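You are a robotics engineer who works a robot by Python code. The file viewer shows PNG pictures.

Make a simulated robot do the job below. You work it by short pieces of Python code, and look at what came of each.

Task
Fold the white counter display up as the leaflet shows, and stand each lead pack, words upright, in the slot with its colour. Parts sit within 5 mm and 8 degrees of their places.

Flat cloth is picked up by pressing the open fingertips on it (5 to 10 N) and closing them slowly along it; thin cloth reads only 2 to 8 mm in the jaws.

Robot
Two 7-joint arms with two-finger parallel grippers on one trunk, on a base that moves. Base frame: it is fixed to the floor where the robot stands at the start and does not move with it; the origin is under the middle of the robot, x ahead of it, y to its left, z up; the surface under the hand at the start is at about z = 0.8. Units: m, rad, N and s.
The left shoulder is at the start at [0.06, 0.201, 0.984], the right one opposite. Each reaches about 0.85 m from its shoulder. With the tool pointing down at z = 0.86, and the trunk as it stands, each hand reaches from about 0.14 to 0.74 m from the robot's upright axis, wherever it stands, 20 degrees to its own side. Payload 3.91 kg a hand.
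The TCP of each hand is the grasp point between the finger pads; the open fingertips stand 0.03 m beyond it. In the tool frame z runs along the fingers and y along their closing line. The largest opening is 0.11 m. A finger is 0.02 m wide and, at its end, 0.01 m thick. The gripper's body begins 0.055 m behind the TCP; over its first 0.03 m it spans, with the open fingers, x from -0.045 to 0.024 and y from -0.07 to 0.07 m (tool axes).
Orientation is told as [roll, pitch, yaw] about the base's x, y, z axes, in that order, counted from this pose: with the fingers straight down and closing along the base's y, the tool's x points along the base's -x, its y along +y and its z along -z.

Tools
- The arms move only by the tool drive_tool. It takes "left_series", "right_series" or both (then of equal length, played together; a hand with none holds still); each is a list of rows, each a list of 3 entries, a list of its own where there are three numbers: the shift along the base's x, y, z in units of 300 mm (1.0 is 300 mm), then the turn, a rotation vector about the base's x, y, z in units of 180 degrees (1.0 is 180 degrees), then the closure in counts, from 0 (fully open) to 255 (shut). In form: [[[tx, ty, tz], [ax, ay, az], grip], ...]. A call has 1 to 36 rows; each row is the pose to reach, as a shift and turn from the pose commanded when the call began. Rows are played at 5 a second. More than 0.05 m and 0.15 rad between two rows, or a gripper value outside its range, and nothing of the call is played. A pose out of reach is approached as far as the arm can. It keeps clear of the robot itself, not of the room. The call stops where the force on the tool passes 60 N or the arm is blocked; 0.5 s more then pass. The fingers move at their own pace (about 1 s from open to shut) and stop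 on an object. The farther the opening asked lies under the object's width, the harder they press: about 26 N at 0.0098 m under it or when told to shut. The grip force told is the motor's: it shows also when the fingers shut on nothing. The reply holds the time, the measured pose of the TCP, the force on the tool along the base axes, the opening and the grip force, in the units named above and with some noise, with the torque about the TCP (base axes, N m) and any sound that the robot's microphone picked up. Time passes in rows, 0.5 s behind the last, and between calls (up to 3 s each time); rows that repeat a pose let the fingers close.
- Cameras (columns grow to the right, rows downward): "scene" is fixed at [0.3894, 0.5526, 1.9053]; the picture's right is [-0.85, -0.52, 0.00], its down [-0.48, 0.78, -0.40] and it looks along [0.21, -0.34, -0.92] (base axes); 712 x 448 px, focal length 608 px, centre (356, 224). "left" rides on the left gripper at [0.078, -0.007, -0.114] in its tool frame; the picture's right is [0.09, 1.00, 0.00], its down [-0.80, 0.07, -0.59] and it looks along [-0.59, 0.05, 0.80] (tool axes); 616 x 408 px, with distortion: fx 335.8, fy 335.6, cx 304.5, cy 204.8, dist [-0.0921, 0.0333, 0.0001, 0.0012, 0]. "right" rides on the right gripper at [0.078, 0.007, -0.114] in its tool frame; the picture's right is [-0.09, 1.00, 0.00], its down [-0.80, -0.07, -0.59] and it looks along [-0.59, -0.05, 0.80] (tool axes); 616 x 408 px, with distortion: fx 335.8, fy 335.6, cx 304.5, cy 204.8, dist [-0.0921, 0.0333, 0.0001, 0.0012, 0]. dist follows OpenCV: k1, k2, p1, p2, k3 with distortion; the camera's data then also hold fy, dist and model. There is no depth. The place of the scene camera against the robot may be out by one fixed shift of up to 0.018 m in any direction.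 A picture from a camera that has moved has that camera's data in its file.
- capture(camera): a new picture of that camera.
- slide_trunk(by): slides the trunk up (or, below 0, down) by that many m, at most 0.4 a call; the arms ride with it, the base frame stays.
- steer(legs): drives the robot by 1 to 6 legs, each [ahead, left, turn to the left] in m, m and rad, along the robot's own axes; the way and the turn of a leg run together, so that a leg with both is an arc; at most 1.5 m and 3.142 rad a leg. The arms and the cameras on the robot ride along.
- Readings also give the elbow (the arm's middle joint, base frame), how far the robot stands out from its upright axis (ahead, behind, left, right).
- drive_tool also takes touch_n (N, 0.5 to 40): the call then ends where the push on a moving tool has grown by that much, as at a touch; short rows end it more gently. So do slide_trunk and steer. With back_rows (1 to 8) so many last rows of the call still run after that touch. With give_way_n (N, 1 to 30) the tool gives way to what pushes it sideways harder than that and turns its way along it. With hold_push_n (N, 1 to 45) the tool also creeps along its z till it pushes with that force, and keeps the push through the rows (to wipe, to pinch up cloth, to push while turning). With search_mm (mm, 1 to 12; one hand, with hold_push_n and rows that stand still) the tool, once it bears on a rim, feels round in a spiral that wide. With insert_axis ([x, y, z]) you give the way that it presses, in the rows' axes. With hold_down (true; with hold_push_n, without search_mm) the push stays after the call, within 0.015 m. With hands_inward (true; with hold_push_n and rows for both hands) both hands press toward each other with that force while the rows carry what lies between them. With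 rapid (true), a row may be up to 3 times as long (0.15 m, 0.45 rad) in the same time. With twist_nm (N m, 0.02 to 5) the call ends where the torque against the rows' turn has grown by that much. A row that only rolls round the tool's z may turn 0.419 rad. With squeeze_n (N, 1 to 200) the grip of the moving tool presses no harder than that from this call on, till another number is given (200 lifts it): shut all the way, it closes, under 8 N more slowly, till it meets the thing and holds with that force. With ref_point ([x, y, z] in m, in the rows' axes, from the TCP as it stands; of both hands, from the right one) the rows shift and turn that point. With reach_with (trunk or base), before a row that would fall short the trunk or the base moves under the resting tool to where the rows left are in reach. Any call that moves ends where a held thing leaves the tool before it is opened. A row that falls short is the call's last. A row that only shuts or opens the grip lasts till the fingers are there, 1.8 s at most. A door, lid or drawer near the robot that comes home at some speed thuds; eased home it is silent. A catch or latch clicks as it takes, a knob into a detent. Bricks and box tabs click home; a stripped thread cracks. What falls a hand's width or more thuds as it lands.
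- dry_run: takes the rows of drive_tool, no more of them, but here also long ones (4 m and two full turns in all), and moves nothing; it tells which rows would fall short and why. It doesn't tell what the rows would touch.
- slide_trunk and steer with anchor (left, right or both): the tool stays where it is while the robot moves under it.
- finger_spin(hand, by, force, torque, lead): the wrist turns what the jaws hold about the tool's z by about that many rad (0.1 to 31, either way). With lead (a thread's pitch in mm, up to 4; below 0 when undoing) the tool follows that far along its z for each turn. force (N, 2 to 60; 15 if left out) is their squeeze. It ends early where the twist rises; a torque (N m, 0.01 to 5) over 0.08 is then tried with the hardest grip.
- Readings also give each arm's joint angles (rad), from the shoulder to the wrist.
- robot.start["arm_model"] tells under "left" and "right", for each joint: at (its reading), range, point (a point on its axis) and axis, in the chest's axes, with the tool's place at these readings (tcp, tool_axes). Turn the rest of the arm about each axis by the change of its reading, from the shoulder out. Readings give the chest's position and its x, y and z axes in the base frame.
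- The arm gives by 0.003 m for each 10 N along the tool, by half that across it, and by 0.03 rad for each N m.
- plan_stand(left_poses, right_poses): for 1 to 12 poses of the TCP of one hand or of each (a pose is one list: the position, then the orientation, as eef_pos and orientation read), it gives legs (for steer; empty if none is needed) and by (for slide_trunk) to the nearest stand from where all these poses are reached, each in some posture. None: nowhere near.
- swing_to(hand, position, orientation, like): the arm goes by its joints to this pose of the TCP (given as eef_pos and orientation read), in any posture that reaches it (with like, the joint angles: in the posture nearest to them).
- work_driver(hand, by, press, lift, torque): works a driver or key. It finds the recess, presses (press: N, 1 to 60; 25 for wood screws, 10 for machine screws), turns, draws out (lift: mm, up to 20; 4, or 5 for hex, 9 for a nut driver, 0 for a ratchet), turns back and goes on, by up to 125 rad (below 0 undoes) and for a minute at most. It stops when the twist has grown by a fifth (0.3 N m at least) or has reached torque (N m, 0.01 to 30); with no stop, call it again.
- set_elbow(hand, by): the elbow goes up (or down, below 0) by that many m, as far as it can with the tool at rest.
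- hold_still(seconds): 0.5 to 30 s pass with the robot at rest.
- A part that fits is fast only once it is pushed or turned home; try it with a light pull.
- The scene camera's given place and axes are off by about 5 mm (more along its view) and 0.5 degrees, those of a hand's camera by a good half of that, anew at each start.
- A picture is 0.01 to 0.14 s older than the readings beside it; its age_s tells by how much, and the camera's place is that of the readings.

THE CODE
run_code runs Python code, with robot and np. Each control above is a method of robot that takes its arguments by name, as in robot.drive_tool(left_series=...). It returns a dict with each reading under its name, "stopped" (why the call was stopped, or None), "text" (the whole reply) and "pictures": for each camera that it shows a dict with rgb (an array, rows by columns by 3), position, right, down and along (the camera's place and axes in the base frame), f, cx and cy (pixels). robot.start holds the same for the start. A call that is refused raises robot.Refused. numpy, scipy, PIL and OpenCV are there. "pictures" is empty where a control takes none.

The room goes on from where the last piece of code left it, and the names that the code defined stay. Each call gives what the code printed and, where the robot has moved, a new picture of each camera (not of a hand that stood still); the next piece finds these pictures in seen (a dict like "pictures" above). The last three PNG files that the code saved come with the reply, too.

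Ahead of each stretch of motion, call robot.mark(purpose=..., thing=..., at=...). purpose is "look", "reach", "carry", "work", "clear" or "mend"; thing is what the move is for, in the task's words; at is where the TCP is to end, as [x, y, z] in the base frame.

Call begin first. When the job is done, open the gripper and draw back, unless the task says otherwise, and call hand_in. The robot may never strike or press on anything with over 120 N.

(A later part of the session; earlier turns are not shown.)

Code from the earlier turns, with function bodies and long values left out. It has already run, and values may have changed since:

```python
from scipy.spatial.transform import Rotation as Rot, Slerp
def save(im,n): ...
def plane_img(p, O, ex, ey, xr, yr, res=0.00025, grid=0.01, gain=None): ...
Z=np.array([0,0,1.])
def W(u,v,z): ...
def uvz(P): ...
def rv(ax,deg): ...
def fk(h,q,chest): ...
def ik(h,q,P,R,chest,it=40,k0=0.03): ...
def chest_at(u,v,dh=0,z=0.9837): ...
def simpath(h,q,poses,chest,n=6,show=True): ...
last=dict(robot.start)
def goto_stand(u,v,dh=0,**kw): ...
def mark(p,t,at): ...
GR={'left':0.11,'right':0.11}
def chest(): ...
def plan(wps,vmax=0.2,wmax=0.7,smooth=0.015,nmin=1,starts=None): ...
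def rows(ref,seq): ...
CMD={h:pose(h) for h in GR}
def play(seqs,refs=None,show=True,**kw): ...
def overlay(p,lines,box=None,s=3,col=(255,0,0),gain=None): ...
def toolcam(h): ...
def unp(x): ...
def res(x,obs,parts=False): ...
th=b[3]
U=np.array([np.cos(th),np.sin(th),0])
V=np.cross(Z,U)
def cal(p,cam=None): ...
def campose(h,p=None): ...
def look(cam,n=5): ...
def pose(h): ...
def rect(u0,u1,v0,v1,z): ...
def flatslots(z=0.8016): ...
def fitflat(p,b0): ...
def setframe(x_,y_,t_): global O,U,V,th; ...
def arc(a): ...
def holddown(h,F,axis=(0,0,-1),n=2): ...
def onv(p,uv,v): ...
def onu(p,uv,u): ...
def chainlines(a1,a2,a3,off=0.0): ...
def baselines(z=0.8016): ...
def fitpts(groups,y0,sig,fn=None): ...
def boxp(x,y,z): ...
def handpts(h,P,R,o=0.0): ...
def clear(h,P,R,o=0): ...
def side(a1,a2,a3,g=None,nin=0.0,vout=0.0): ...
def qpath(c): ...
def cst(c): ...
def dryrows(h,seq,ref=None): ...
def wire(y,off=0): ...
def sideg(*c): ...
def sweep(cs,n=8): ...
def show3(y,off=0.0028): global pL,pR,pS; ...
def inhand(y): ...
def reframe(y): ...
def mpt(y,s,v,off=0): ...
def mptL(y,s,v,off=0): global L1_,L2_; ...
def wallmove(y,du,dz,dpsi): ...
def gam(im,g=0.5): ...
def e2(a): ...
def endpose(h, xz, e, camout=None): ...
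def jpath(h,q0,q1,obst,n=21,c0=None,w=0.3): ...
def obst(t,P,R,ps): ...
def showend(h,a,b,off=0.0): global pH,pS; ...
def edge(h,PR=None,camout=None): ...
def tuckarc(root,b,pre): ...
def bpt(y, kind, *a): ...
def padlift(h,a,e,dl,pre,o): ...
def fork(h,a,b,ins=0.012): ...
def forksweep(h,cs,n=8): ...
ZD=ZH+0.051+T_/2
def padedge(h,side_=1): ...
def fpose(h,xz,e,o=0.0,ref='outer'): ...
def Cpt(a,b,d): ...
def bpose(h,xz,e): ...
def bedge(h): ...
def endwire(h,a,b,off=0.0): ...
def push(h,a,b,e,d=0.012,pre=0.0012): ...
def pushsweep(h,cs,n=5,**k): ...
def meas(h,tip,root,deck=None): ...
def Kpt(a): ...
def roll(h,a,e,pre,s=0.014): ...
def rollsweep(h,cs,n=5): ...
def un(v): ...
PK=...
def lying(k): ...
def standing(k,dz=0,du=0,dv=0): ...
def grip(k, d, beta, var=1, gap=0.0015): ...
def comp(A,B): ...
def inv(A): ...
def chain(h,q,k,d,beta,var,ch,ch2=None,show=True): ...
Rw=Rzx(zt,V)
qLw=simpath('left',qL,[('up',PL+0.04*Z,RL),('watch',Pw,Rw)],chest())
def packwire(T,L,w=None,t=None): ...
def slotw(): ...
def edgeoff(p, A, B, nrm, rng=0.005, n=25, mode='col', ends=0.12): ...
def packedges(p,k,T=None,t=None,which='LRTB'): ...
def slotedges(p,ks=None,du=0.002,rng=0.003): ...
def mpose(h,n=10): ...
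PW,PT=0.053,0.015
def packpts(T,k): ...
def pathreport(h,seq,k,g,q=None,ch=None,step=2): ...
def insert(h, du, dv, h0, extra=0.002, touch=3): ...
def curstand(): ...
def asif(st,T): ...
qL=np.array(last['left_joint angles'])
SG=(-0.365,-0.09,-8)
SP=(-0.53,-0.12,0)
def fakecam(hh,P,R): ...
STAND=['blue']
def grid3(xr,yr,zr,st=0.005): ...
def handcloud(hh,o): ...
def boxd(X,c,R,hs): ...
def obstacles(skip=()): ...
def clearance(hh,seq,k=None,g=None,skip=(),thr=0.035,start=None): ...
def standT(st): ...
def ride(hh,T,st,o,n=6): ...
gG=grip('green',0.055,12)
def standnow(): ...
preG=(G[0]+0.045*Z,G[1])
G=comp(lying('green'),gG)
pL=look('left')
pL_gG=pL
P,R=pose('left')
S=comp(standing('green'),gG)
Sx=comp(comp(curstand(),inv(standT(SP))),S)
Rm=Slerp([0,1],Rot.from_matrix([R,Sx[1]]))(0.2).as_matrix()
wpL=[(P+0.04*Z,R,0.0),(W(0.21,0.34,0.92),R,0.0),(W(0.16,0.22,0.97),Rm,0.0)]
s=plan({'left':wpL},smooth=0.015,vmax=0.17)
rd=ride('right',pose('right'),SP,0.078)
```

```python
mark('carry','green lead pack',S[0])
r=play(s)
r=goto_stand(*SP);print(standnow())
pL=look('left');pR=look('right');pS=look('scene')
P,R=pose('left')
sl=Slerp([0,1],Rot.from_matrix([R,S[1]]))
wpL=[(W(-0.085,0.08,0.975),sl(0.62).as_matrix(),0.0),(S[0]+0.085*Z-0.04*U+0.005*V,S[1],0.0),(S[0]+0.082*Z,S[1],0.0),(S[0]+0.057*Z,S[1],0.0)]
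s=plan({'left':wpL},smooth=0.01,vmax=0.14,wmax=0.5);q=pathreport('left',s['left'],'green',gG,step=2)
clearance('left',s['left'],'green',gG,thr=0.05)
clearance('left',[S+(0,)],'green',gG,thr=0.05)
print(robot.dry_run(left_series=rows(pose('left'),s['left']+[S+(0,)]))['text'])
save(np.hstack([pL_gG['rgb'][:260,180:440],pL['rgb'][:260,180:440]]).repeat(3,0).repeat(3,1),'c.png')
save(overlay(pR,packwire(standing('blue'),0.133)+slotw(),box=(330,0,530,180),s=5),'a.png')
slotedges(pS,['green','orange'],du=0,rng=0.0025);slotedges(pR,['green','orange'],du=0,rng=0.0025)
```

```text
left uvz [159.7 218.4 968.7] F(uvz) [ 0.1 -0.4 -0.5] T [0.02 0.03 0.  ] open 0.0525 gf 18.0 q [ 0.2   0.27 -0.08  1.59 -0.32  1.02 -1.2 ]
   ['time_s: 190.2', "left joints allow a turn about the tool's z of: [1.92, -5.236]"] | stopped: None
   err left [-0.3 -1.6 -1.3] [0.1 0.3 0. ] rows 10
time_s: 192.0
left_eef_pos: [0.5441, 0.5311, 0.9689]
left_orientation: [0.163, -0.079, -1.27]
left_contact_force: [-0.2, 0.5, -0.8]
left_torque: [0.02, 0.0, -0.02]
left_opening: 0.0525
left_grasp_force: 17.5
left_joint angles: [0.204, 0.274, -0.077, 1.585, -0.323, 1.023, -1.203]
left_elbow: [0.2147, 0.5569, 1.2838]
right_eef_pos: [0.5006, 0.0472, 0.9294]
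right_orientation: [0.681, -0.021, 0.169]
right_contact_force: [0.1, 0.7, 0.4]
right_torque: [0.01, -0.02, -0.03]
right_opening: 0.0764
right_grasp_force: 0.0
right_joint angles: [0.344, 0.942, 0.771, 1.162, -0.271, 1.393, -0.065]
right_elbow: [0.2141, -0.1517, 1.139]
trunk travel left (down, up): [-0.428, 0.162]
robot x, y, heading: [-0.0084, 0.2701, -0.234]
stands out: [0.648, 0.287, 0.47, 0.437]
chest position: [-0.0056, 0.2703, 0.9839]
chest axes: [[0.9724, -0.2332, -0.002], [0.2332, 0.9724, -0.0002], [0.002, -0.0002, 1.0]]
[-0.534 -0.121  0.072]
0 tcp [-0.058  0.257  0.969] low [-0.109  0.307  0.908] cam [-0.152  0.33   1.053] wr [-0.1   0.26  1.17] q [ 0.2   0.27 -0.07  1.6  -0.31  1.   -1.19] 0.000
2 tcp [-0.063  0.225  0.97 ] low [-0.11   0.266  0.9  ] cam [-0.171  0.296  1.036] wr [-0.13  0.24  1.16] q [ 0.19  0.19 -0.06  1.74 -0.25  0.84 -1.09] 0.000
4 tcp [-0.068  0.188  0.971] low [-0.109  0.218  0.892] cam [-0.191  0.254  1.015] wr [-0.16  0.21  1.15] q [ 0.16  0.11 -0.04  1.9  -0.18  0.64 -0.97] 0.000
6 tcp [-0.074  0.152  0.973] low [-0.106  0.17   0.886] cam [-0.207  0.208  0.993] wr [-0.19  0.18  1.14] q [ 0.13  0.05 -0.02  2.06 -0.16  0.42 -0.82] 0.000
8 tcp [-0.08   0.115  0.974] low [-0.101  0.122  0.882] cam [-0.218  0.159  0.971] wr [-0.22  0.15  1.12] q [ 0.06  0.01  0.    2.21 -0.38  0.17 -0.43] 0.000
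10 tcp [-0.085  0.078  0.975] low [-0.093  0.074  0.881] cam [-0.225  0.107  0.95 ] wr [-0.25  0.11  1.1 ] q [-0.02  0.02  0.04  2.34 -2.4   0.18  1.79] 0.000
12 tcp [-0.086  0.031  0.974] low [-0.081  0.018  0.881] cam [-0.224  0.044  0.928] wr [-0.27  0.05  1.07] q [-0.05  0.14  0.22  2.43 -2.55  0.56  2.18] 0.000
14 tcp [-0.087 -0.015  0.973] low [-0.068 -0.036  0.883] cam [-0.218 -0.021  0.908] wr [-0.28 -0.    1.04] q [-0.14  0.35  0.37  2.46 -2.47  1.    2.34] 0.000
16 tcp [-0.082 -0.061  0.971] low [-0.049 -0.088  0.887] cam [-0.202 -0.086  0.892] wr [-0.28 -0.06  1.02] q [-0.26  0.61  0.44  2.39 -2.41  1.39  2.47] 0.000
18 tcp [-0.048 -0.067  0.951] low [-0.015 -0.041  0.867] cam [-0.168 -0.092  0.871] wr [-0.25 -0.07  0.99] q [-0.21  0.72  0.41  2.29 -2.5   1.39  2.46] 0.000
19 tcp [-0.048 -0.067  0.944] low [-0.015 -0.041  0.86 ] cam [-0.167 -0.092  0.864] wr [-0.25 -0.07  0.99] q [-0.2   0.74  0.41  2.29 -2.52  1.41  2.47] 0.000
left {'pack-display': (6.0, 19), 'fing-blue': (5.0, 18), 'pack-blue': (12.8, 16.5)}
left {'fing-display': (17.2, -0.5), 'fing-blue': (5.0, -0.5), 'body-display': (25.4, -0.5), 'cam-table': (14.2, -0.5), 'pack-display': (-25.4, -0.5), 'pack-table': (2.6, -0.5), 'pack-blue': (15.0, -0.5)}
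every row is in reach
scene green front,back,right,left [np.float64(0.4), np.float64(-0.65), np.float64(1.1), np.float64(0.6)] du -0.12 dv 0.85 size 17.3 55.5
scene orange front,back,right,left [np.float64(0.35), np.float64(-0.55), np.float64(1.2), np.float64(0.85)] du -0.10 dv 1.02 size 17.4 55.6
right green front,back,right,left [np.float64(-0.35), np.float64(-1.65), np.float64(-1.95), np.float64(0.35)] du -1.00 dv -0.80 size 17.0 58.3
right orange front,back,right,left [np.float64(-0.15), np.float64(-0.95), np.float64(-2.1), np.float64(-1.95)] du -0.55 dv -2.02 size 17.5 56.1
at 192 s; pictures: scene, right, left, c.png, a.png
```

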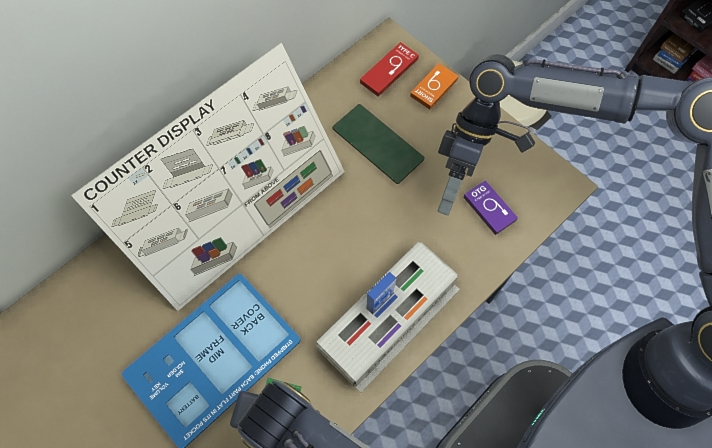

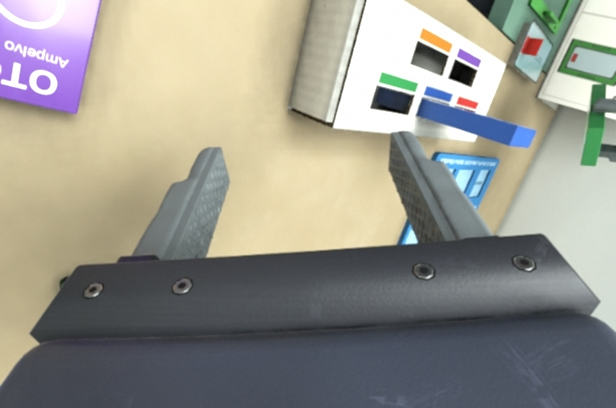

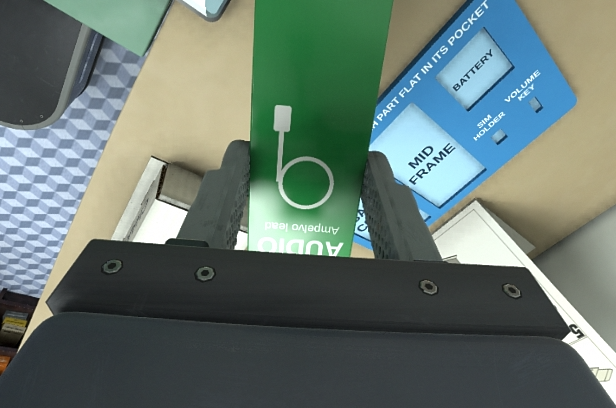

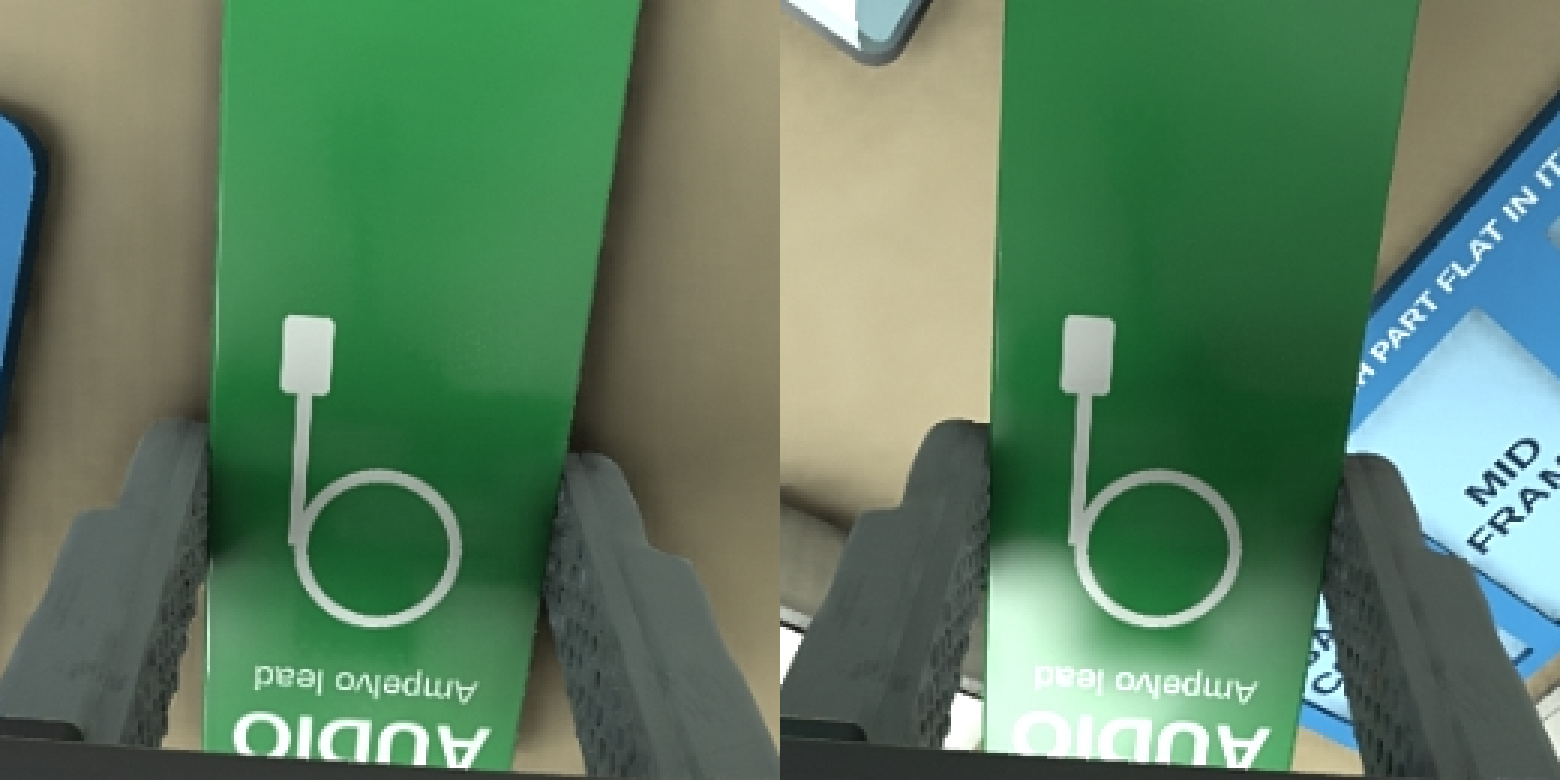

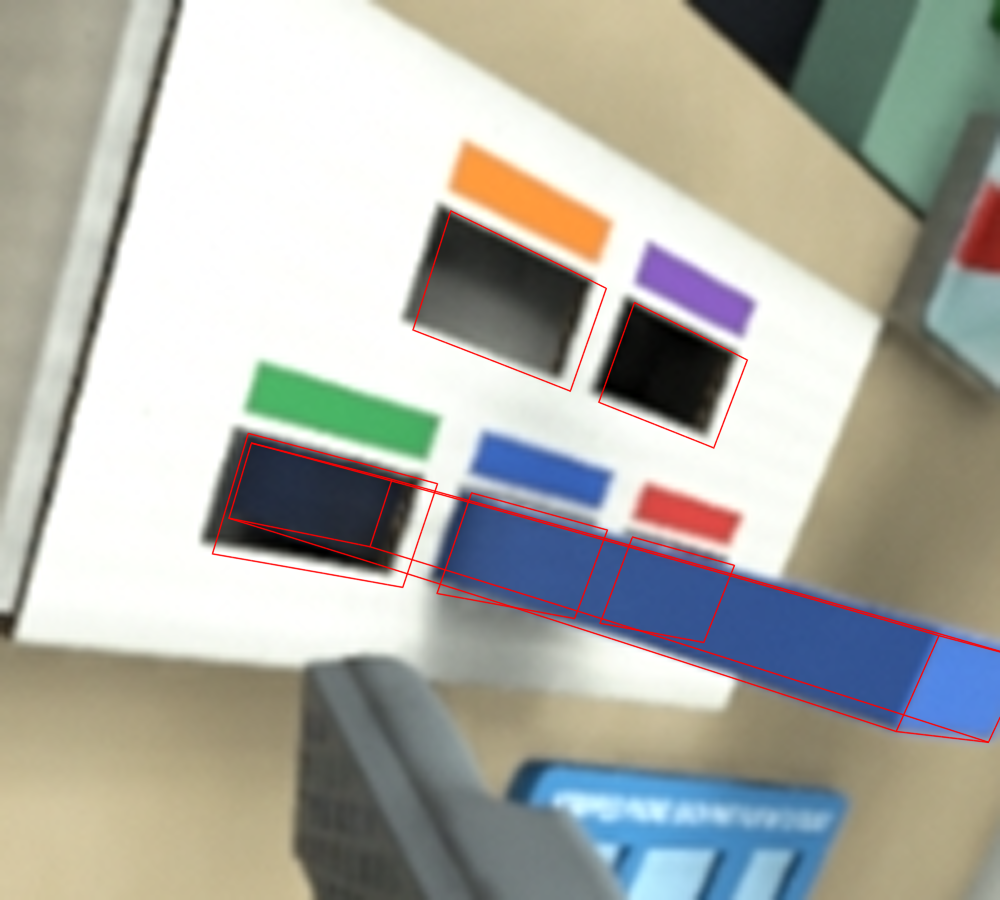

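```python
def qtrace(hh,seq,q=None,ch=None):
    q=np.array(last[hh+'_joint angles']) if q is None else q;ch=ch or chest();Q=[q];E=0
    for P_,R_,o in seq:
        q,ep,er,ps=ik(hh,q,P_,R_,ch,it=20);Q.append(q);E=max(E,ep+.2*er)
    return np.array(Q),E
for fr in (0.5,0.62,0.75):
  for ro in (-20,-10,10,20):
    wpL=[(W(-0.09,0.08,0.985),rv(U,ro)@sl(fr).as_matrix(),0.0),(S[0]+0.088*Z-0.045*U-0.002*V,S[1],0.0),(S[0]+0.082*Z-0.001*V,S[1],0.0),(S[0]+0.057*Z,S[1],0.0)]
    s=plan({'left':wpL},smooth=0.01,vmax=0.14,wmax=0.5);Q,E=qtrace('left',s['left'])
    print(fr,ro,len(Q),'maxdq %.2f'%np.abs(np.diff(Q,axis=0)).max(),'min|q6| %.2f'%np.abs(Q[:,5]).min(),'maxq4 %.2f'%Q[:,3].max(),np.round(Q[-1],2),'%.3f'%E)
```

```text
0.5 -20 22 maxdq 1.08 min|q6| 0.15 maxq4 2.47 [-1.65  1.89 -1.54  2.29  2.82  0.67 -1.35] 0.055
0.5 -10 21 maxdq 0.56 min|q6| 0.07 maxq4 2.46 [-0.3   0.72  0.3   2.29  0.63 -1.36 -0.61] 0.000
0.5 10 21 maxdq 0.46 min|q6| 0.37 maxq4 2.44 [-0.24  0.73  0.36  2.29 -2.52  1.39  2.5 ] 0.000
0.5 20 22 maxdq 0.39 min|q6| 0.53 maxq4 2.43 [-0.28  0.72  0.31  2.29 -2.51  1.37  2.53] 0.000
0.62 -20 22 maxdq 1.14 min|q6| 0.25 maxq4 2.49 [-1.65  1.88 -1.53  2.29  2.82  0.67 -1.35] 0.045
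0.62 -10 21 maxdq 1.73 min|q6| 0.06 maxq4 2.48 [ 1.52 -1.44  1.72  2.3   2.83  0.64 -1.75] 0.053
0.62 10 21 maxdq 0.65 min|q6| 0.26 maxq4 2.45 [-0.19  0.75  0.42  2.29 -2.53  1.41  2.47] 0.000
0.62 20 22 maxdq 0.48 min|q6| 0.38 maxq4 2.44 [-0.24  0.73  0.36  2.29 -2.52  1.39  2.5 ] 0.000
0.75 -20 24 maxdq 1.23 min|q6| 0.25 maxq4 2.51 [-1.65  1.89 -1.54  2.29  2.82  0.67 -1.35] 0.035
0.75 -10 23 maxdq 1.27 min|q6| 0.12 maxq4 2.50 [-1.65  1.89 -1.54  2.29  2.82  0.67 -1.35] 0.087
0.75 10 22 maxdq 1.07 min|q6| 0.14 maxq4 2.48 [-0.1   0.78  0.52  2.29 -2.54  1.45  2.41] 0.000
0.75 20 22 maxdq 0.69 min|q6| 0.25 maxq4 2.47 [-0.2   0.74  0.41  2.29 -2.52  1.41  2.47] 0.000
at 192 s; pictures: none, as the robot has not moved
```

```python
wpL=[(W(-0.09,0.08,0.985),rv(U,15)@sl(0.5).as_matrix(),0.0),(S[0]+0.088*Z-0.045*U-0.002*V,S[1],0.0),(S[0]+0.082*Z-0.001*V,S[1],0.0),(S[0]+0.057*Z,S[1],0.0)]
s=plan({'left':wpL},smooth=0.009,vmax=0.12,wmax=0.45);Q,E=qtrace('left',s['left'])
clearance('left',s['left'],'green',gG,thr=0.05)
d=robot.dry_run(left_series=rows(pose('left'),s['left']+[S+(0,)]));print(d['text'],np.abs(np.diff(Q,axis=0)).max())
if 'every row' in d['text']:
    r=play(s)
    pS=look('scene');pL=look('left');pR=look('right')
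    T=comp(pose('left'),inv(gG))
    print(uvz(T[0]-T[1][:,1]*0.0665))
    save(overlay(pR,packwire(T,0.133)+slotw(),box=(350,20,490,140),s=7),'a.png')
    save(overlay(pS,packwire(T,0.133)+slotw(),box=(340,225,470,355),s=7),'b.png')
```

```text
left {'pack-display': (6.0, 22), 'pack-blue': (15.0, 22), 'fing-blue': (5.0, 22)}
every row is in reach 0.36919423523258554
left uvz [-49.9 -67.4 944.8] F(uvz) [ 0.4 -0.1 -0.6] T [-0.02 -0.01  0.01] open 0.0525 gf 17.5 q [-0.34  0.71  0.25  2.3  -2.5   1.35  2.56]
   ['time_s: 197.5', "left joints allow a turn about the tool's z of: [6.283, -1.222]"] | stopped: None
   err left [-1.6  0.   1. ] [0.2 0.  0. ] rows 23
[-0.0245 -0.0671  0.8606]
at 198 s; pictures: scene, left, a.png, b.png
```

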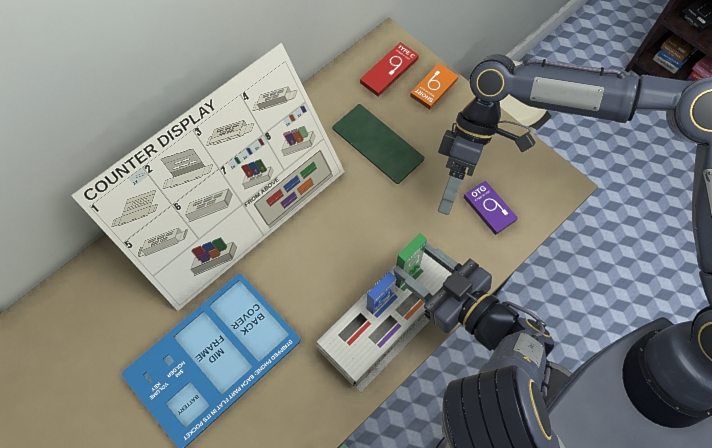

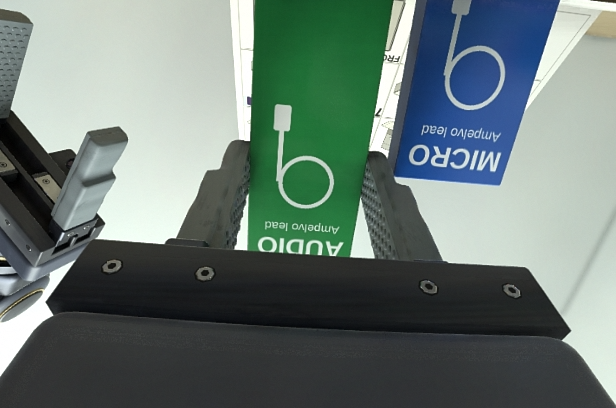

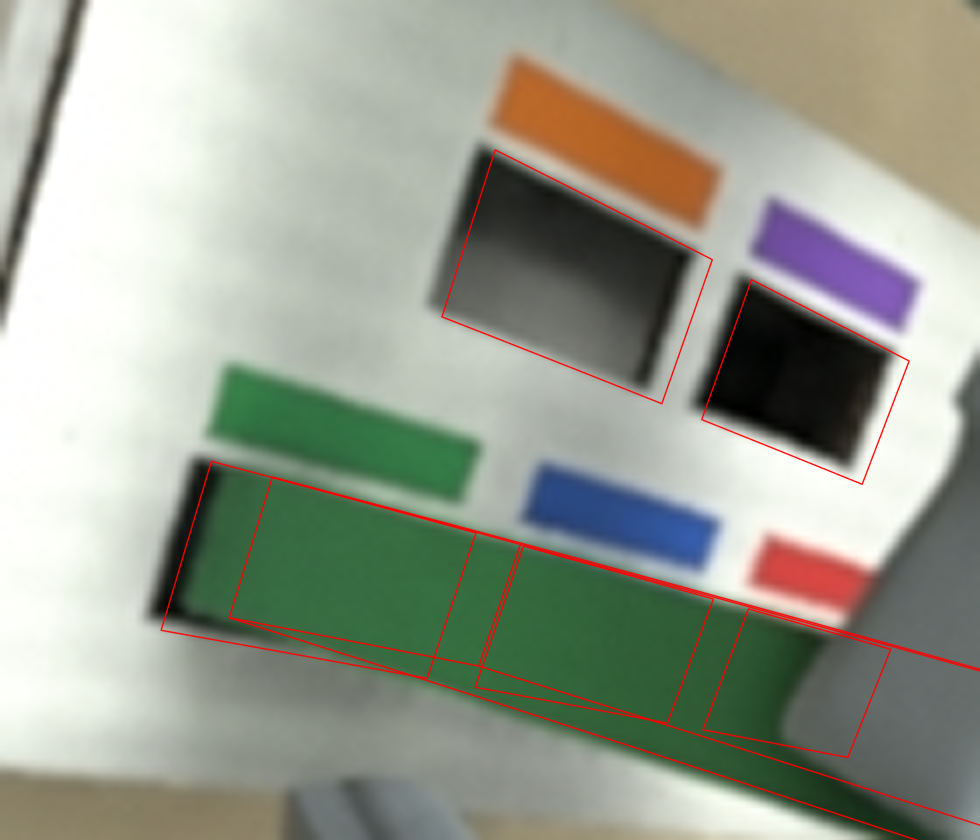

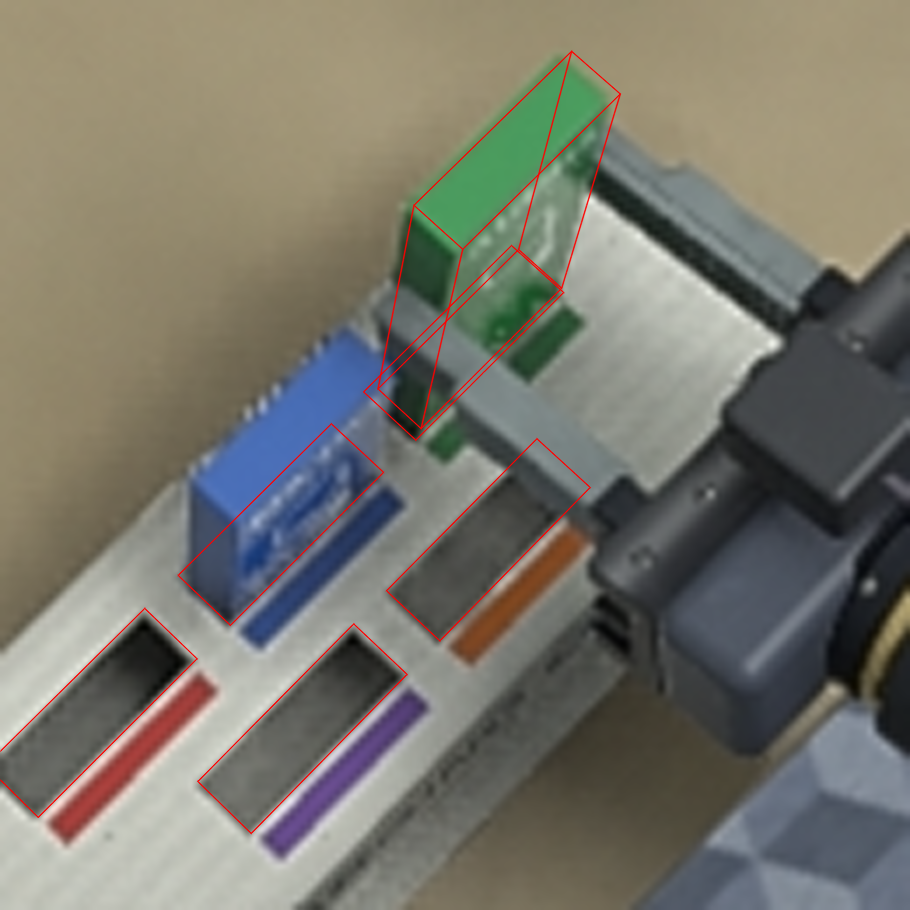

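```python
uf=PK['blue']['slot'][0]-0.0078
save(plane_img(pL,W(uf,0,0.85),-V,Z,(-0.04,0.12),(0.0,0.16),res=0.00016),'a.png')
def topedges(p,k,ztop,rng=0.003):
    u,v=PK[k]['slot'];a,b=PT/2,PW/2;o=[]
    for A,B,nr in [((u-a,v-b),(u-a,v+b),U),((u+a,v-b),(u+a,v+b),U),((u-a,v-b),(u+a,v-b),V),((u-a,v+b),(u+a,v+b),V)]:
        e=edgeoff(p,W(*A,ztop),W(*B,ztop),nr,rng=rng);o.append(float(e[0][2]) if e else np.nan)
    print(k,'top: front,back,right,left',o,'du %.2f dv %.2f'%((o[0]+o[1])/2,(o[2]+o[3])/2))
topedges(pS,'blue',0.8026+0.133);topedges(pS,'green',0.857+0.133)
slotedges(pS,['red','purple'],du=0,rng=0.0025)
for k,z0,z1 in [('blue',0.875,0.93),('green',0.875,0.92)]:
    v=PK[k]['slot'][1]
    print(k,[edgeoff(pL,W(uf,v+sg*PW/2,z0),W(uf,v+sg*PW/2,z1),V,rng=0.003) for sg in (-1,1)])
save(plane_img(pR,W(0,-0.0674-0.0265,0.85),U,Z,(-0.06,0.02),(-0.01,0.15),res=0.00016),'b.png')
```

```text
blue top: front,back,right,left [-0.6, 0.9, -0.15, 0.1] du 0.15 dv -0.02
green top: front,back,right,left [-1.55, 0.05, 0.95, 0.7] du -0.75 dv 0.82
scene red front,back,right,left [np.float64(0.55), np.float64(-0.65), np.float64(1.2), np.float64(1.0)] du -0.05 dv 1.10 size 17.1 55.8
scene purple front,back,right,left [np.float64(0.5), np.float64(-0.3), np.float64(1.05), np.float64(0.8)] du 0.10 dv 0.93 size 17.5 55.8
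blue [(array([-0.26, -0.37, -0.3 ,  0.08]), 25), (array([0.98, 0.87, 0.95, 0.04]), 25)]
green [(array([1.03, 0.63, 0.85, 0.05]), 23), (array([1.62, 1.1 , 1.35, 0.06]), 25)]
at 198 s; pictures: a.png, b.png
```

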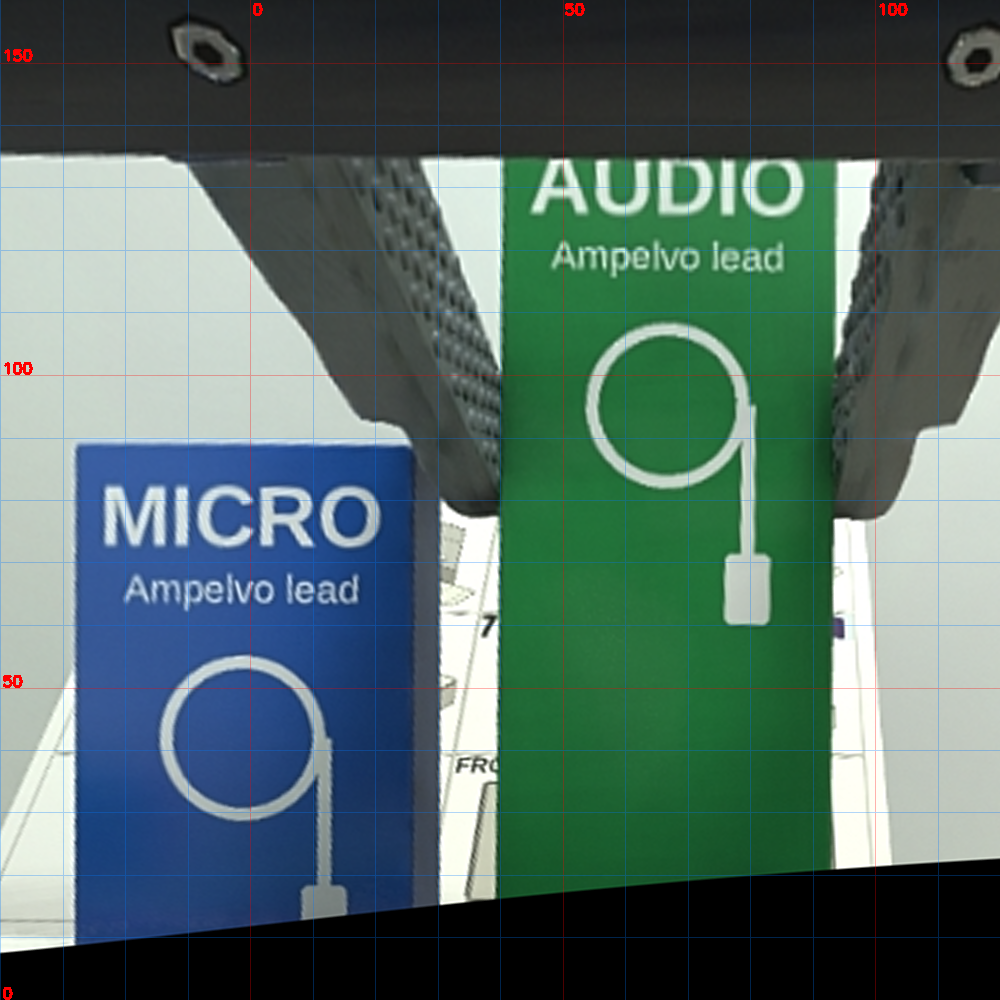

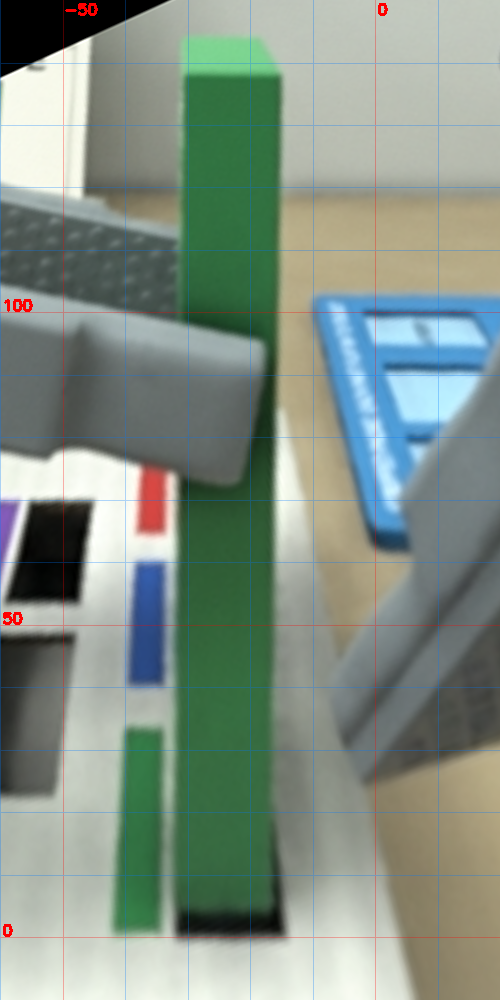

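```python
def insert(h,du,dv,h0,extra=0.002,touch=3):
    P,R=CMD[h];tot=h0+(ZD-0.8026)+extra
    z=max(0.0005,min(0.003,h0-0.002));zs=[z]
    while z<tot-1e-6:
        if z<h0-0.003: st=0.003
        elif z<h0+0.003: st=0.002
        elif z<tot-0.009: st=0.005
        else: st=0.0015
        z=min(tot,z+st);zs.append(z)
    return play({h:[(P+du*U+dv*V-z*Z,R,0.0) for z in zs]},{h:(P,R)},touch_n=touch)
mark('carry','green lead pack',S[0])
r=insert('left',0.0008,-0.0006,0.0028)
print(uvz(S[0]))
pS=look('scene');pL=look('left');pR=look('right')
save(plane_img(pL,W(uf,0,0.85),-V,Z,(-0.04,0.12),(0.0,0.11),res=0.00016),'a.png')
save(overlay(pS,packwire(standing('green'),0.133)+slotw(),box=(340,225,470,355),s=7),'b.png')
topedges(pS,'blue',0.8026+0.133);topedges(pS,'green',0.8026+0.133);slotedges(pS,['red','purple'],du=0,rng=0.0025)
```

```text
left uvz [-47.6 -66.8 890.6] F(uvz) [-0.1 -0.  -0.1] T [ 0.01  0.01 -0.01] open 0.0525 gf 17.4 q [-0.33  0.9   0.19  2.28 -2.6   1.47  2.67]
   ['time_s: 201.3', "left joints allow a turn about the tool's z of: [5.061, -0.873]", "stopped in row 16 (left hand): the force on the tool changed by as much as was asked; the commanded pose now lies on the row's line, as far along as the tool got"] | stopped: stopped in row 16 (left hand): the force on the tool changed by as much as was asked; the commanded pose now lies on the row's line, as far along as the tool got
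   err left [-0.2  1.2  2.5] [ 0.2 -0.   0.1] rows 16
[-0.0482 -0.0674  0.8868]
blue top: front,back,right,left [-0.5, 0.88, -0.75, 0.2] du 0.19 dv -0.28
green top: front,back,right,left [0.23, 1.15, 0.6, 0.6] du 0.69 dv 0.60
scene red front,back,right,left [np.float64(0.35), np.float64(-0.65), np.float64(1.2), np.float64(1.0)] du -0.15 dv 1.10 size 17.3 55.8
scene purple front,back,right,left [np.float64(0.5), np.float64(-0.35), np.float64(0.95), np.float64(0.85)] du 0.08 dv 0.90 size 17.4 55.9
at 201 s; pictures: scene, left, a.png, b.png
```

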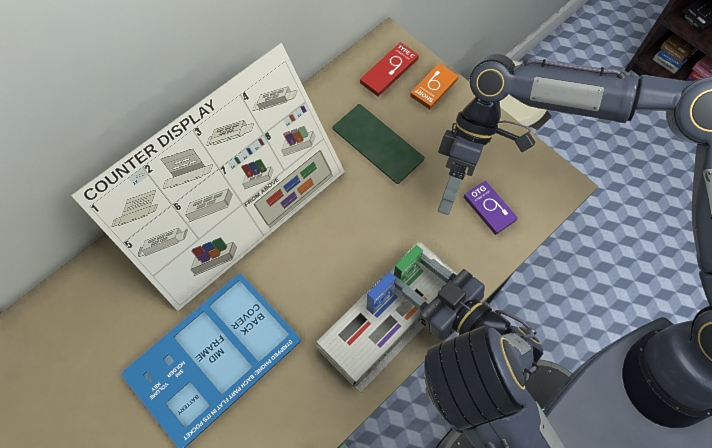

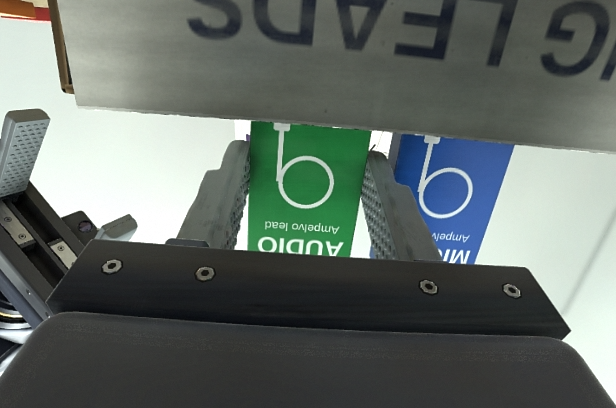

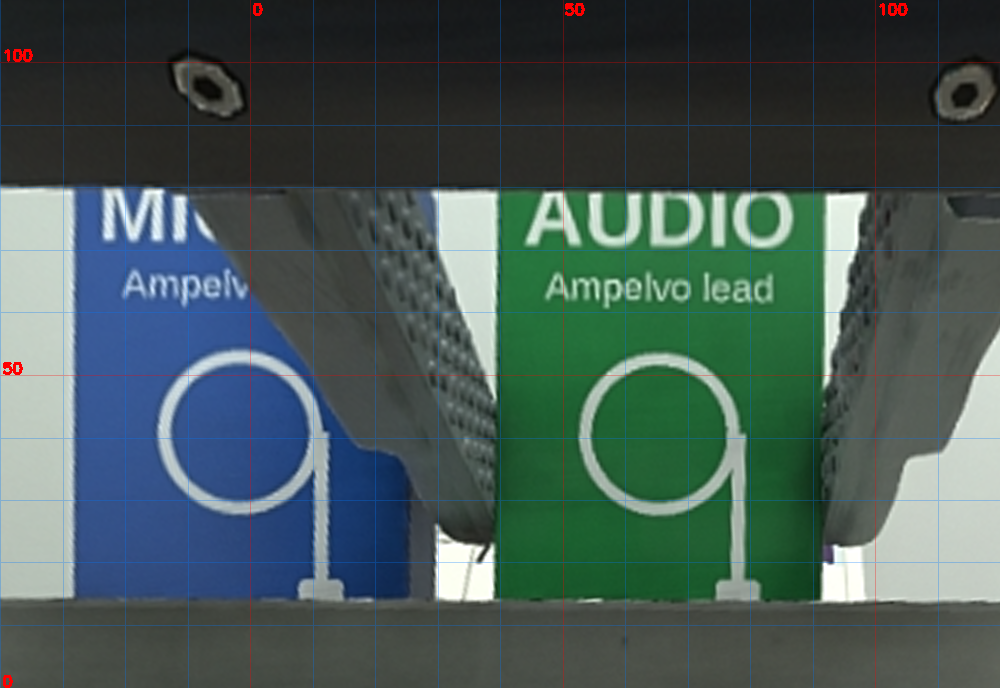

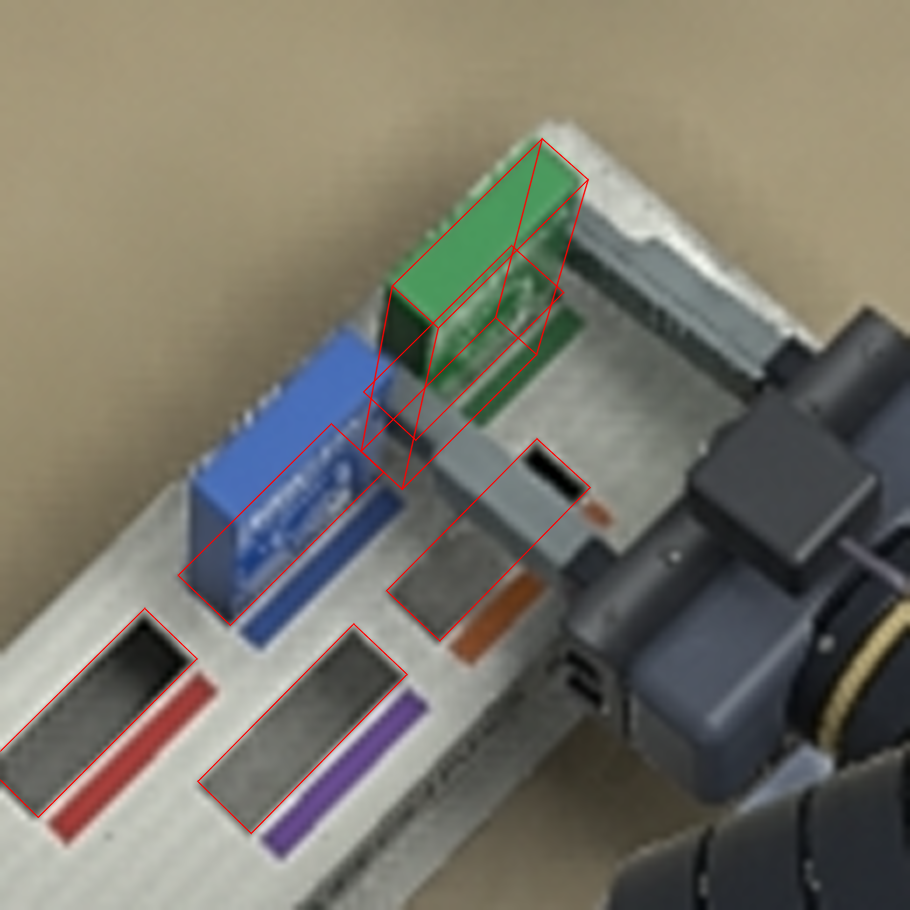

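```python
STAND.append('green');PW,PT=0.0535,0.0155
for k in ('red','green','blue'): PK[k]['L']=0.1338
qR=np.array(last['right_joint angles'])
SR=(-0.368,-0.20,15)
for SO in [SR,(-0.44,-0.14,6)]:
    print('=====',SO)
    print('red');q=chain('right',qR,'red',0.045,25,1,chest_at(*SR),chest_at(*SO))
    print('orange');q=chain('right',q,'orange',0.022,35,1,chest_at(*SO))
    print('purple');q=chain('right',q,'purple',0.022,30,1,chest_at(*SO))
    print('left sh',np.round(uvz(fk('left',qL,chest_at(*SO))[3][1]),3))
    simpath('left',qLw,[('watch',W(-0.035,0.21,0.945),Rw)],chest_at(*SO))
```

```text
===== (-0.368, -0.2, 15)
red
pre [ 0.48  0.98  0.18  0.59 -0.04  1.52  1.39] err 0.000 elb [ 0.03 -0.49  1.12] wr [ 0.34 -0.52  1.08]
grasp [ 0.51  1.04  0.17  0.66 -0.04  1.4   1.34] err 0.000 elb [ 0.04 -0.5   1.1 ] wr [ 0.34 -0.52  1.02]
lift [ 0.43  0.96  0.16  0.45 -0.03  1.68  1.42] err 0.000 elb [ 0.03 -0.48  1.13] wr [ 0.34 -0.52  1.14]
over [-1.27  0.98 -0.02  1.59 -1.32  1.33  2.2 ] err 0.000 elb [-0.23 -0.18  1.25] wr [-0.23  0.07  1.06]
in [-1.37  1.13 -0.18  1.62 -1.26  1.17  2.33] err 0.000 elb [-0.26 -0.14  1.22] wr [-0.23  0.07  0.99]
out [-1.5   1.11 -0.25  1.62 -1.13  1.18  2.28] err 0.000 elb [-0.3  -0.15  1.23] wr [-0.27  0.07  1.01]
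orange
pre [ 0.08  0.74  0.14  1.42 -1.06  1.39 -0.92] err 0.000 elb [-0.01 -0.42  1.21] wr [ 0.22 -0.28  1.06]
grasp [ 0.07  0.84  0.05  1.45 -1.07  1.26 -0.84] err 0.000 elb [ 0.01 -0.4   1.19] wr [ 0.22 -0.28  1.  ]
lift [-0.04  0.65  0.02  1.36 -0.96  1.46 -1.04] err 0.000 elb [-0.04 -0.41  1.24] wr [ 0.22 -0.28  1.12]
over [-1.27  0.7   0.04  1.97 -1.18  1.25  2.27] err 0.000 elb [-0.23 -0.26  1.3 ] wr [-0.25 -0.03  1.09]
in [-1.39  0.88 -0.12  2.02 -1.21  1.07  2.45] err 0.000 elb [-0.26 -0.21  1.27] wr [-0.25 -0.03  1.02]
out [-1.52  0.83 -0.16  2.   -1.07  1.1   2.38] err 0.000 elb [-0.29 -0.23  1.28] wr [-0.29 -0.03  1.04]
purple
pre [-0.1   0.41 -0.16  1.92 -0.04  1.27  0.53] err 0.000 elb [-0.1  -0.44  1.28] wr [ 0.1  -0.33  1.07]
grasp [-0.05  0.55 -0.18  1.95 -0.04  1.09  0.48] err 0.000 elb [-0.06 -0.42  1.26] wr [ 0.1  -0.33  1.01]
lift [-0.15  0.3  -0.15  1.85 -0.03  1.45  0.58] err 0.000 elb [-0.14 -0.45  1.29] wr [ 0.1  -0.33  1.13]
over [-1.4   0.9  -0.1   1.73 -1.16  1.25  2.22] err 0.000 elb [-0.26 -0.2   1.27] wr [-0.27  0.03  1.07]
in [-1.47  1.06 -0.21  1.76 -1.14  1.1   2.36] err 0.000 elb [-0.29 -0.16  1.24] wr [-0.27  0.03  1.  ]
out [-1.58  1.03 -0.24  1.75 -1.02  1.14  2.3 ] err 0.000 elb [-0.32 -0.18  1.25] wr [-0.3   0.03  1.02]
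left sh [-0.363  0.009  0.984]
watch [ 0.6   0.39  0.38  1.57 -0.1   1.34 -2.03] err 0.000 elb [-0.31  0.21  1.25] wr [-0.04  0.3   1.13]
===== (-0.44, -0.14, 6)
red
pre [ 0.48  0.98  0.18  0.59 -0.04  1.52  1.39] err 0.000 elb [ 0.03 -0.49  1.12] wr [ 0.34 -0.52  1.08]
grasp [ 0.51  1.04  0.17  0.66 -0.04  1.4   1.34] err 0.000 elb [ 0.04 -0.5   1.1 ] wr [ 0.34 -0.52  1.02]
lift [ 0.43  0.96  0.16  0.45 -0.03  1.68  1.42] err 0.000 elb [ 0.03 -0.48  1.13] wr [ 0.34 -0.52  1.14]
over [-1.19  0.91 -0.04  1.7  -1.48  1.15  2.19] err 0.000 elb [-0.28 -0.16  1.26] wr [-0.23  0.07  1.06]
in [-1.24  1.06 -0.13  1.73 -1.52  1.06  2.38] err 0.000 elb [-0.29 -0.12  1.23] wr [-0.23  0.07  0.99]
out [-1.35  1.02 -0.15  1.76 -1.42  1.09  2.36] err 0.000 elb [-0.32 -0.13  1.25] wr [-0.27  0.07  1.01]
orange
pre [ 0.07  1.03  0.27  0.9  -1.19  1.51 -1.21] err 0.000 elb [-0.06 -0.38  1.14] wr [ 0.22 -0.28  1.06]
grasp [ 0.07  1.11  0.17  0.93 -1.15  1.39 -1.14] err 0.000 elb [-0.05 -0.37  1.12] wr [ 0.22 -0.28  1.  ]
lift [-0.04  0.97  0.11  0.82 -1.04  1.55 -1.33] err 0.000 elb [-0.08 -0.36  1.17] wr [ 0.22 -0.28  1.12]
over [-1.15  0.62 -0.    2.06 -1.39  1.06  2.2 ] err 0.000 elb [-0.29 -0.25  1.3 ] wr [-0.25 -0.03  1.09]
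in [-1.19  0.81 -0.08  2.11 -1.53  0.97  2.47] err 0.000 elb [-0.28 -0.19  1.28] wr [-0.25 -0.03  1.02]
out [-1.28  0.73 -0.06  2.13 -1.4   1.01  2.41] err 0.000 elb [-0.31 -0.21  1.29] wr [-0.29 -0.03  1.04]
purple
pre [ 0.09  0.64  0.1   1.53 -0.2   1.48  0.5 ] err 0.000 elb [-0.15 -0.42  1.23] wr [ 0.1  -0.33  1.07]
grasp [ 0.11  0.75  0.06  1.56 -0.22  1.33  0.47] err 0.000 elb [-0.12 -0.42  1.21] wr [ 0.1  -0.33  1.01]
lift [ 0.03  0.56  0.07  1.46 -0.16  1.63  0.5 ] err 0.000 elb [-0.17 -0.42  1.25] wr [ 0.1  -0.33  1.13]
over [-1.25  0.81 -0.04  1.86 -1.38  1.12  2.22] err 0.000 elb [-0.3  -0.19  1.28] wr [-0.27  0.03  1.07]
in [-1.3   0.98 -0.13  1.89 -1.45  1.02  2.43] err 0.000 elb [-0.31 -0.14  1.25] wr [-0.27  0.03  1.  ]
out [-1.4   0.92 -0.14  1.91 -1.34  1.05  2.39] err 0.000 elb [-0.34 -0.15  1.27] wr [-0.3   0.03  1.02]
left sh [-0.403  0.066  0.984]
watch [ 0.59  0.38  0.35  1.58 -0.06  1.27 -1.9 ] err 0.000 elb [-0.32  0.25  1.26] wr [-0.04  0.3   1.13]
at 201 s; pictures: none, as the robot has not moved
```

```python
SO=(-0.45,-0.13,5)
PK['orange']['L']=PK['purple']['L']=0.1005
gR=grip('red',0.045,28);gO=grip('orange',0.027,40);gP=grip('purple',0.027,38)
GRd=comp(lying('red'),gR)
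PwL=W(-0.035,0.21,0.945)
WLn=asif(SO,(PwL,Rw));print('left watch now',uvz(WLn[0]))
preRn=asif(SR,(GRd[0]+0.06*Z,GRd[1]));print('right now',uvz(preRn[0]))
PL,RL=pose('left');sl=Slerp([0,1],Rot.from_matrix([RL,WLn[1]]))
GR['left']=0.0585
wp={'left':[(PL-0.035*U+0.012*Z,RL,0.0585),(W(-0.10,0.055,0.95),rv(U,15)@sl(0.5).as_matrix(),0.075),(WLn[0],WLn[1],0.085)],'right':[(preRn[0],preRn[1],0.075)]}
s=plan(wp,smooth=0.008,vmax=0.15,wmax=0.6)
GR['left']=0.0
Q,E=qtrace('left',s['left']);print(len(Q),'maxdq %.2f'%np.abs(np.diff(Q,axis=0)).max(),'min|q6| %.2f'%np.abs(Q[:,5]).min(),'maxq4 %.2f'%Q[:,3].max(),np.round(Q[-1],2),'%.3f'%E)
print([np.round(uvz(x[0])*1000,1) for x in s['left'][:4]])
clearance('left',s['left'][1:],thr=0.04);clearance('right',s['right'],thr=0.05)
rd=ride('left',WLn,SR,0.085);clearance('left',rd,thr=0.06);print(uvz(rd[-1][0]))
rd=ride('right',preRn,SR,0.075);clearance('right',rd,thr=0.06)
print(robot.dry_run(left_series=rows(pose('left'),s['left']),right_series=rows(pose('right'),s['right']))['text'])
seqR=[preRn,preRn,preRn,asif(SR,GRd),preRn]
for k,g in [('red',gR),('orange',gO),('purple',gP)]:
    G_=comp(lying(k),g);S_=comp(standing(k),g)
    if k!='red': seqR+=[asif(SO,(G_[0]+0.06*Z,G_[1])),asif(SO,G_),asif(SO,(G_[0]+0.06*Z,G_[1]))]
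    seqR+=[asif(SO,(S_[0]+0.085*Z-0.04*U*(k=='red')-0.02*U*(k!='red'),S_[1])),asif(SO,(S_[0]+0.06*Z,S_[1])),asif(SO,S_),asif(SO,(S_[0]-0.04*S_[1][:,2]+0.01*Z,S_[1]))]
seqL=[w[:2] for w in wp['left']];seqL+=[seqL[-1]]*(len(seqR)-3)
print(robot.dry_run(left_series=rows(pose('left'),[x+(0.08,) for x in seqL]),right_series=rows(pose('right'),[x+(0.055,) for x in seqR]))['text'])
```

```text
left watch now [-0.0912  0.1823  0.945 ]
right now [ 0.0829 -0.5319  0.8927]
21 maxdq 0.33 min|q6| 0.04 maxq4 2.49 [-0.19  0.43 -0.69  1.59 -2.8  -1.3   0.92] 0.006
[array([-54.9, -66.8, 893. ]), array([-74.2, -66.6, 899.7]), array([-84.2, -55.5, 907. ]), array([-86.1, -42.5, 912. ])]
left {'fing-display': (29.9, -0.5), 'fing-blue': (12.3, -0.5), 'fing-green': (12.3, -0.5)}
right {}
left {}
[-0.0183  0.2069  0.945 ]
right {'fing-orange': (46.0, 2.5), 'fing-red': (46.0, 3.5)}
every row is in reach
every row is in reach
at 201 s; pictures: scene
```

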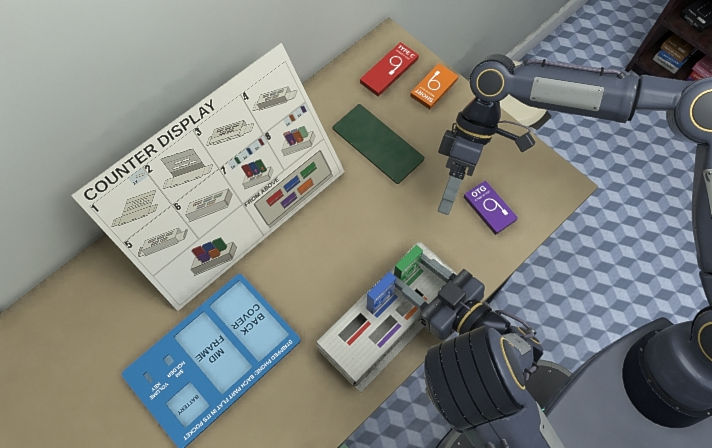

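```python
GR['left']=0.0585
for vm in (0.02,0.055):
 for fr in (0.45,0.55,0.65):
  for ro in (15,25):
    w=[(PL-0.035*U+0.012*Z,RL,0.0585),(W(-0.095,vm,0.955),rv(U,ro)@sl(fr).as_matrix(),0.075),(WLn[0],WLn[1],0.085)]
    s=plan({'left':w},smooth=0.008,vmax=0.15,wmax=0.6);Q,E=qtrace('left',s['left'])
    print(vm,fr,ro,len(Q),'maxdq %.2f'%np.abs(np.diff(Q,axis=0)).max(),'min|q6| %.2f'%np.abs(Q[:,5]).min(),'maxq4 %.2f'%Q[:,3].max(),np.round(Q[-1],2),'%.3f'%E)
GR['left']=0.0
```

```text
0.02 0.45 15 20 maxdq 0.48 min|q6| 0.09 maxq4 2.47 [-0.33  0.49 -0.9   1.59 -2.69 -1.34  0.83] 0.000
0.02 0.45 25 21 maxdq 0.95 min|q6| 0.20 maxq4 2.46 [ 0.88  0.45  0.78  1.59 -0.24  1.28 -1.72] 0.000
0.02 0.55 15 20 maxdq 0.79 min|q6| 0.10 maxq4 2.47 [-0.44  0.59 -1.13  1.59 -2.56 -1.4   0.72] 0.000
0.02 0.55 25 21 maxdq 0.67 min|q6| 0.19 maxq4 2.45 [ 0.68  0.39  0.49  1.59 -0.11  1.26 -1.84] 0.000
0.02 0.65 15 21 maxdq 0.70 min|q6| 0.07 maxq4 2.46 [-0.46  0.61 -1.16  1.59 -2.53 -1.41  0.7 ] 0.000
0.02 0.65 25 22 maxdq 0.73 min|q6| 0.16 maxq4 2.45 [ 0.68  0.39  0.49  1.59 -0.11  1.26 -1.84] 0.000
0.055 0.45 15 20 maxdq 0.24 min|q6| 0.01 maxq4 2.49 [-0.18  0.43 -0.68  1.59 -2.81 -1.3   0.93] 0.014
0.055 0.45 25 21 maxdq 1.21 min|q6| 0.14 maxq4 2.48 [ 0.87  0.45  0.76  1.59 -0.23  1.28 -1.73] 0.000
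0.055 0.55 15 20 maxdq 0.48 min|q6| 0.03 maxq4 2.48 [-0.23  0.44 -0.75  1.59 -2.77 -1.31  0.9 ] 0.006
0.055 0.55 25 21 maxdq 1.04 min|q6| 0.10 maxq4 2.47 [ 0.56  0.37  0.31  1.59 -0.04  1.26 -1.9 ] 0.000
0.055 0.65 15 20 maxdq 0.52 min|q6| 0.04 maxq4 2.47 [-0.41  0.55 -1.05  1.59 -2.61 -1.38  0.76] 0.004
0.055 0.65 25 21 maxdq 1.23 min|q6| 0.17 maxq4 2.46 [-0.52  0.72 -1.33  1.59 -2.41 -1.49  0.61] 0.000
at 201 s; pictures: none, as the robot has not moved
```

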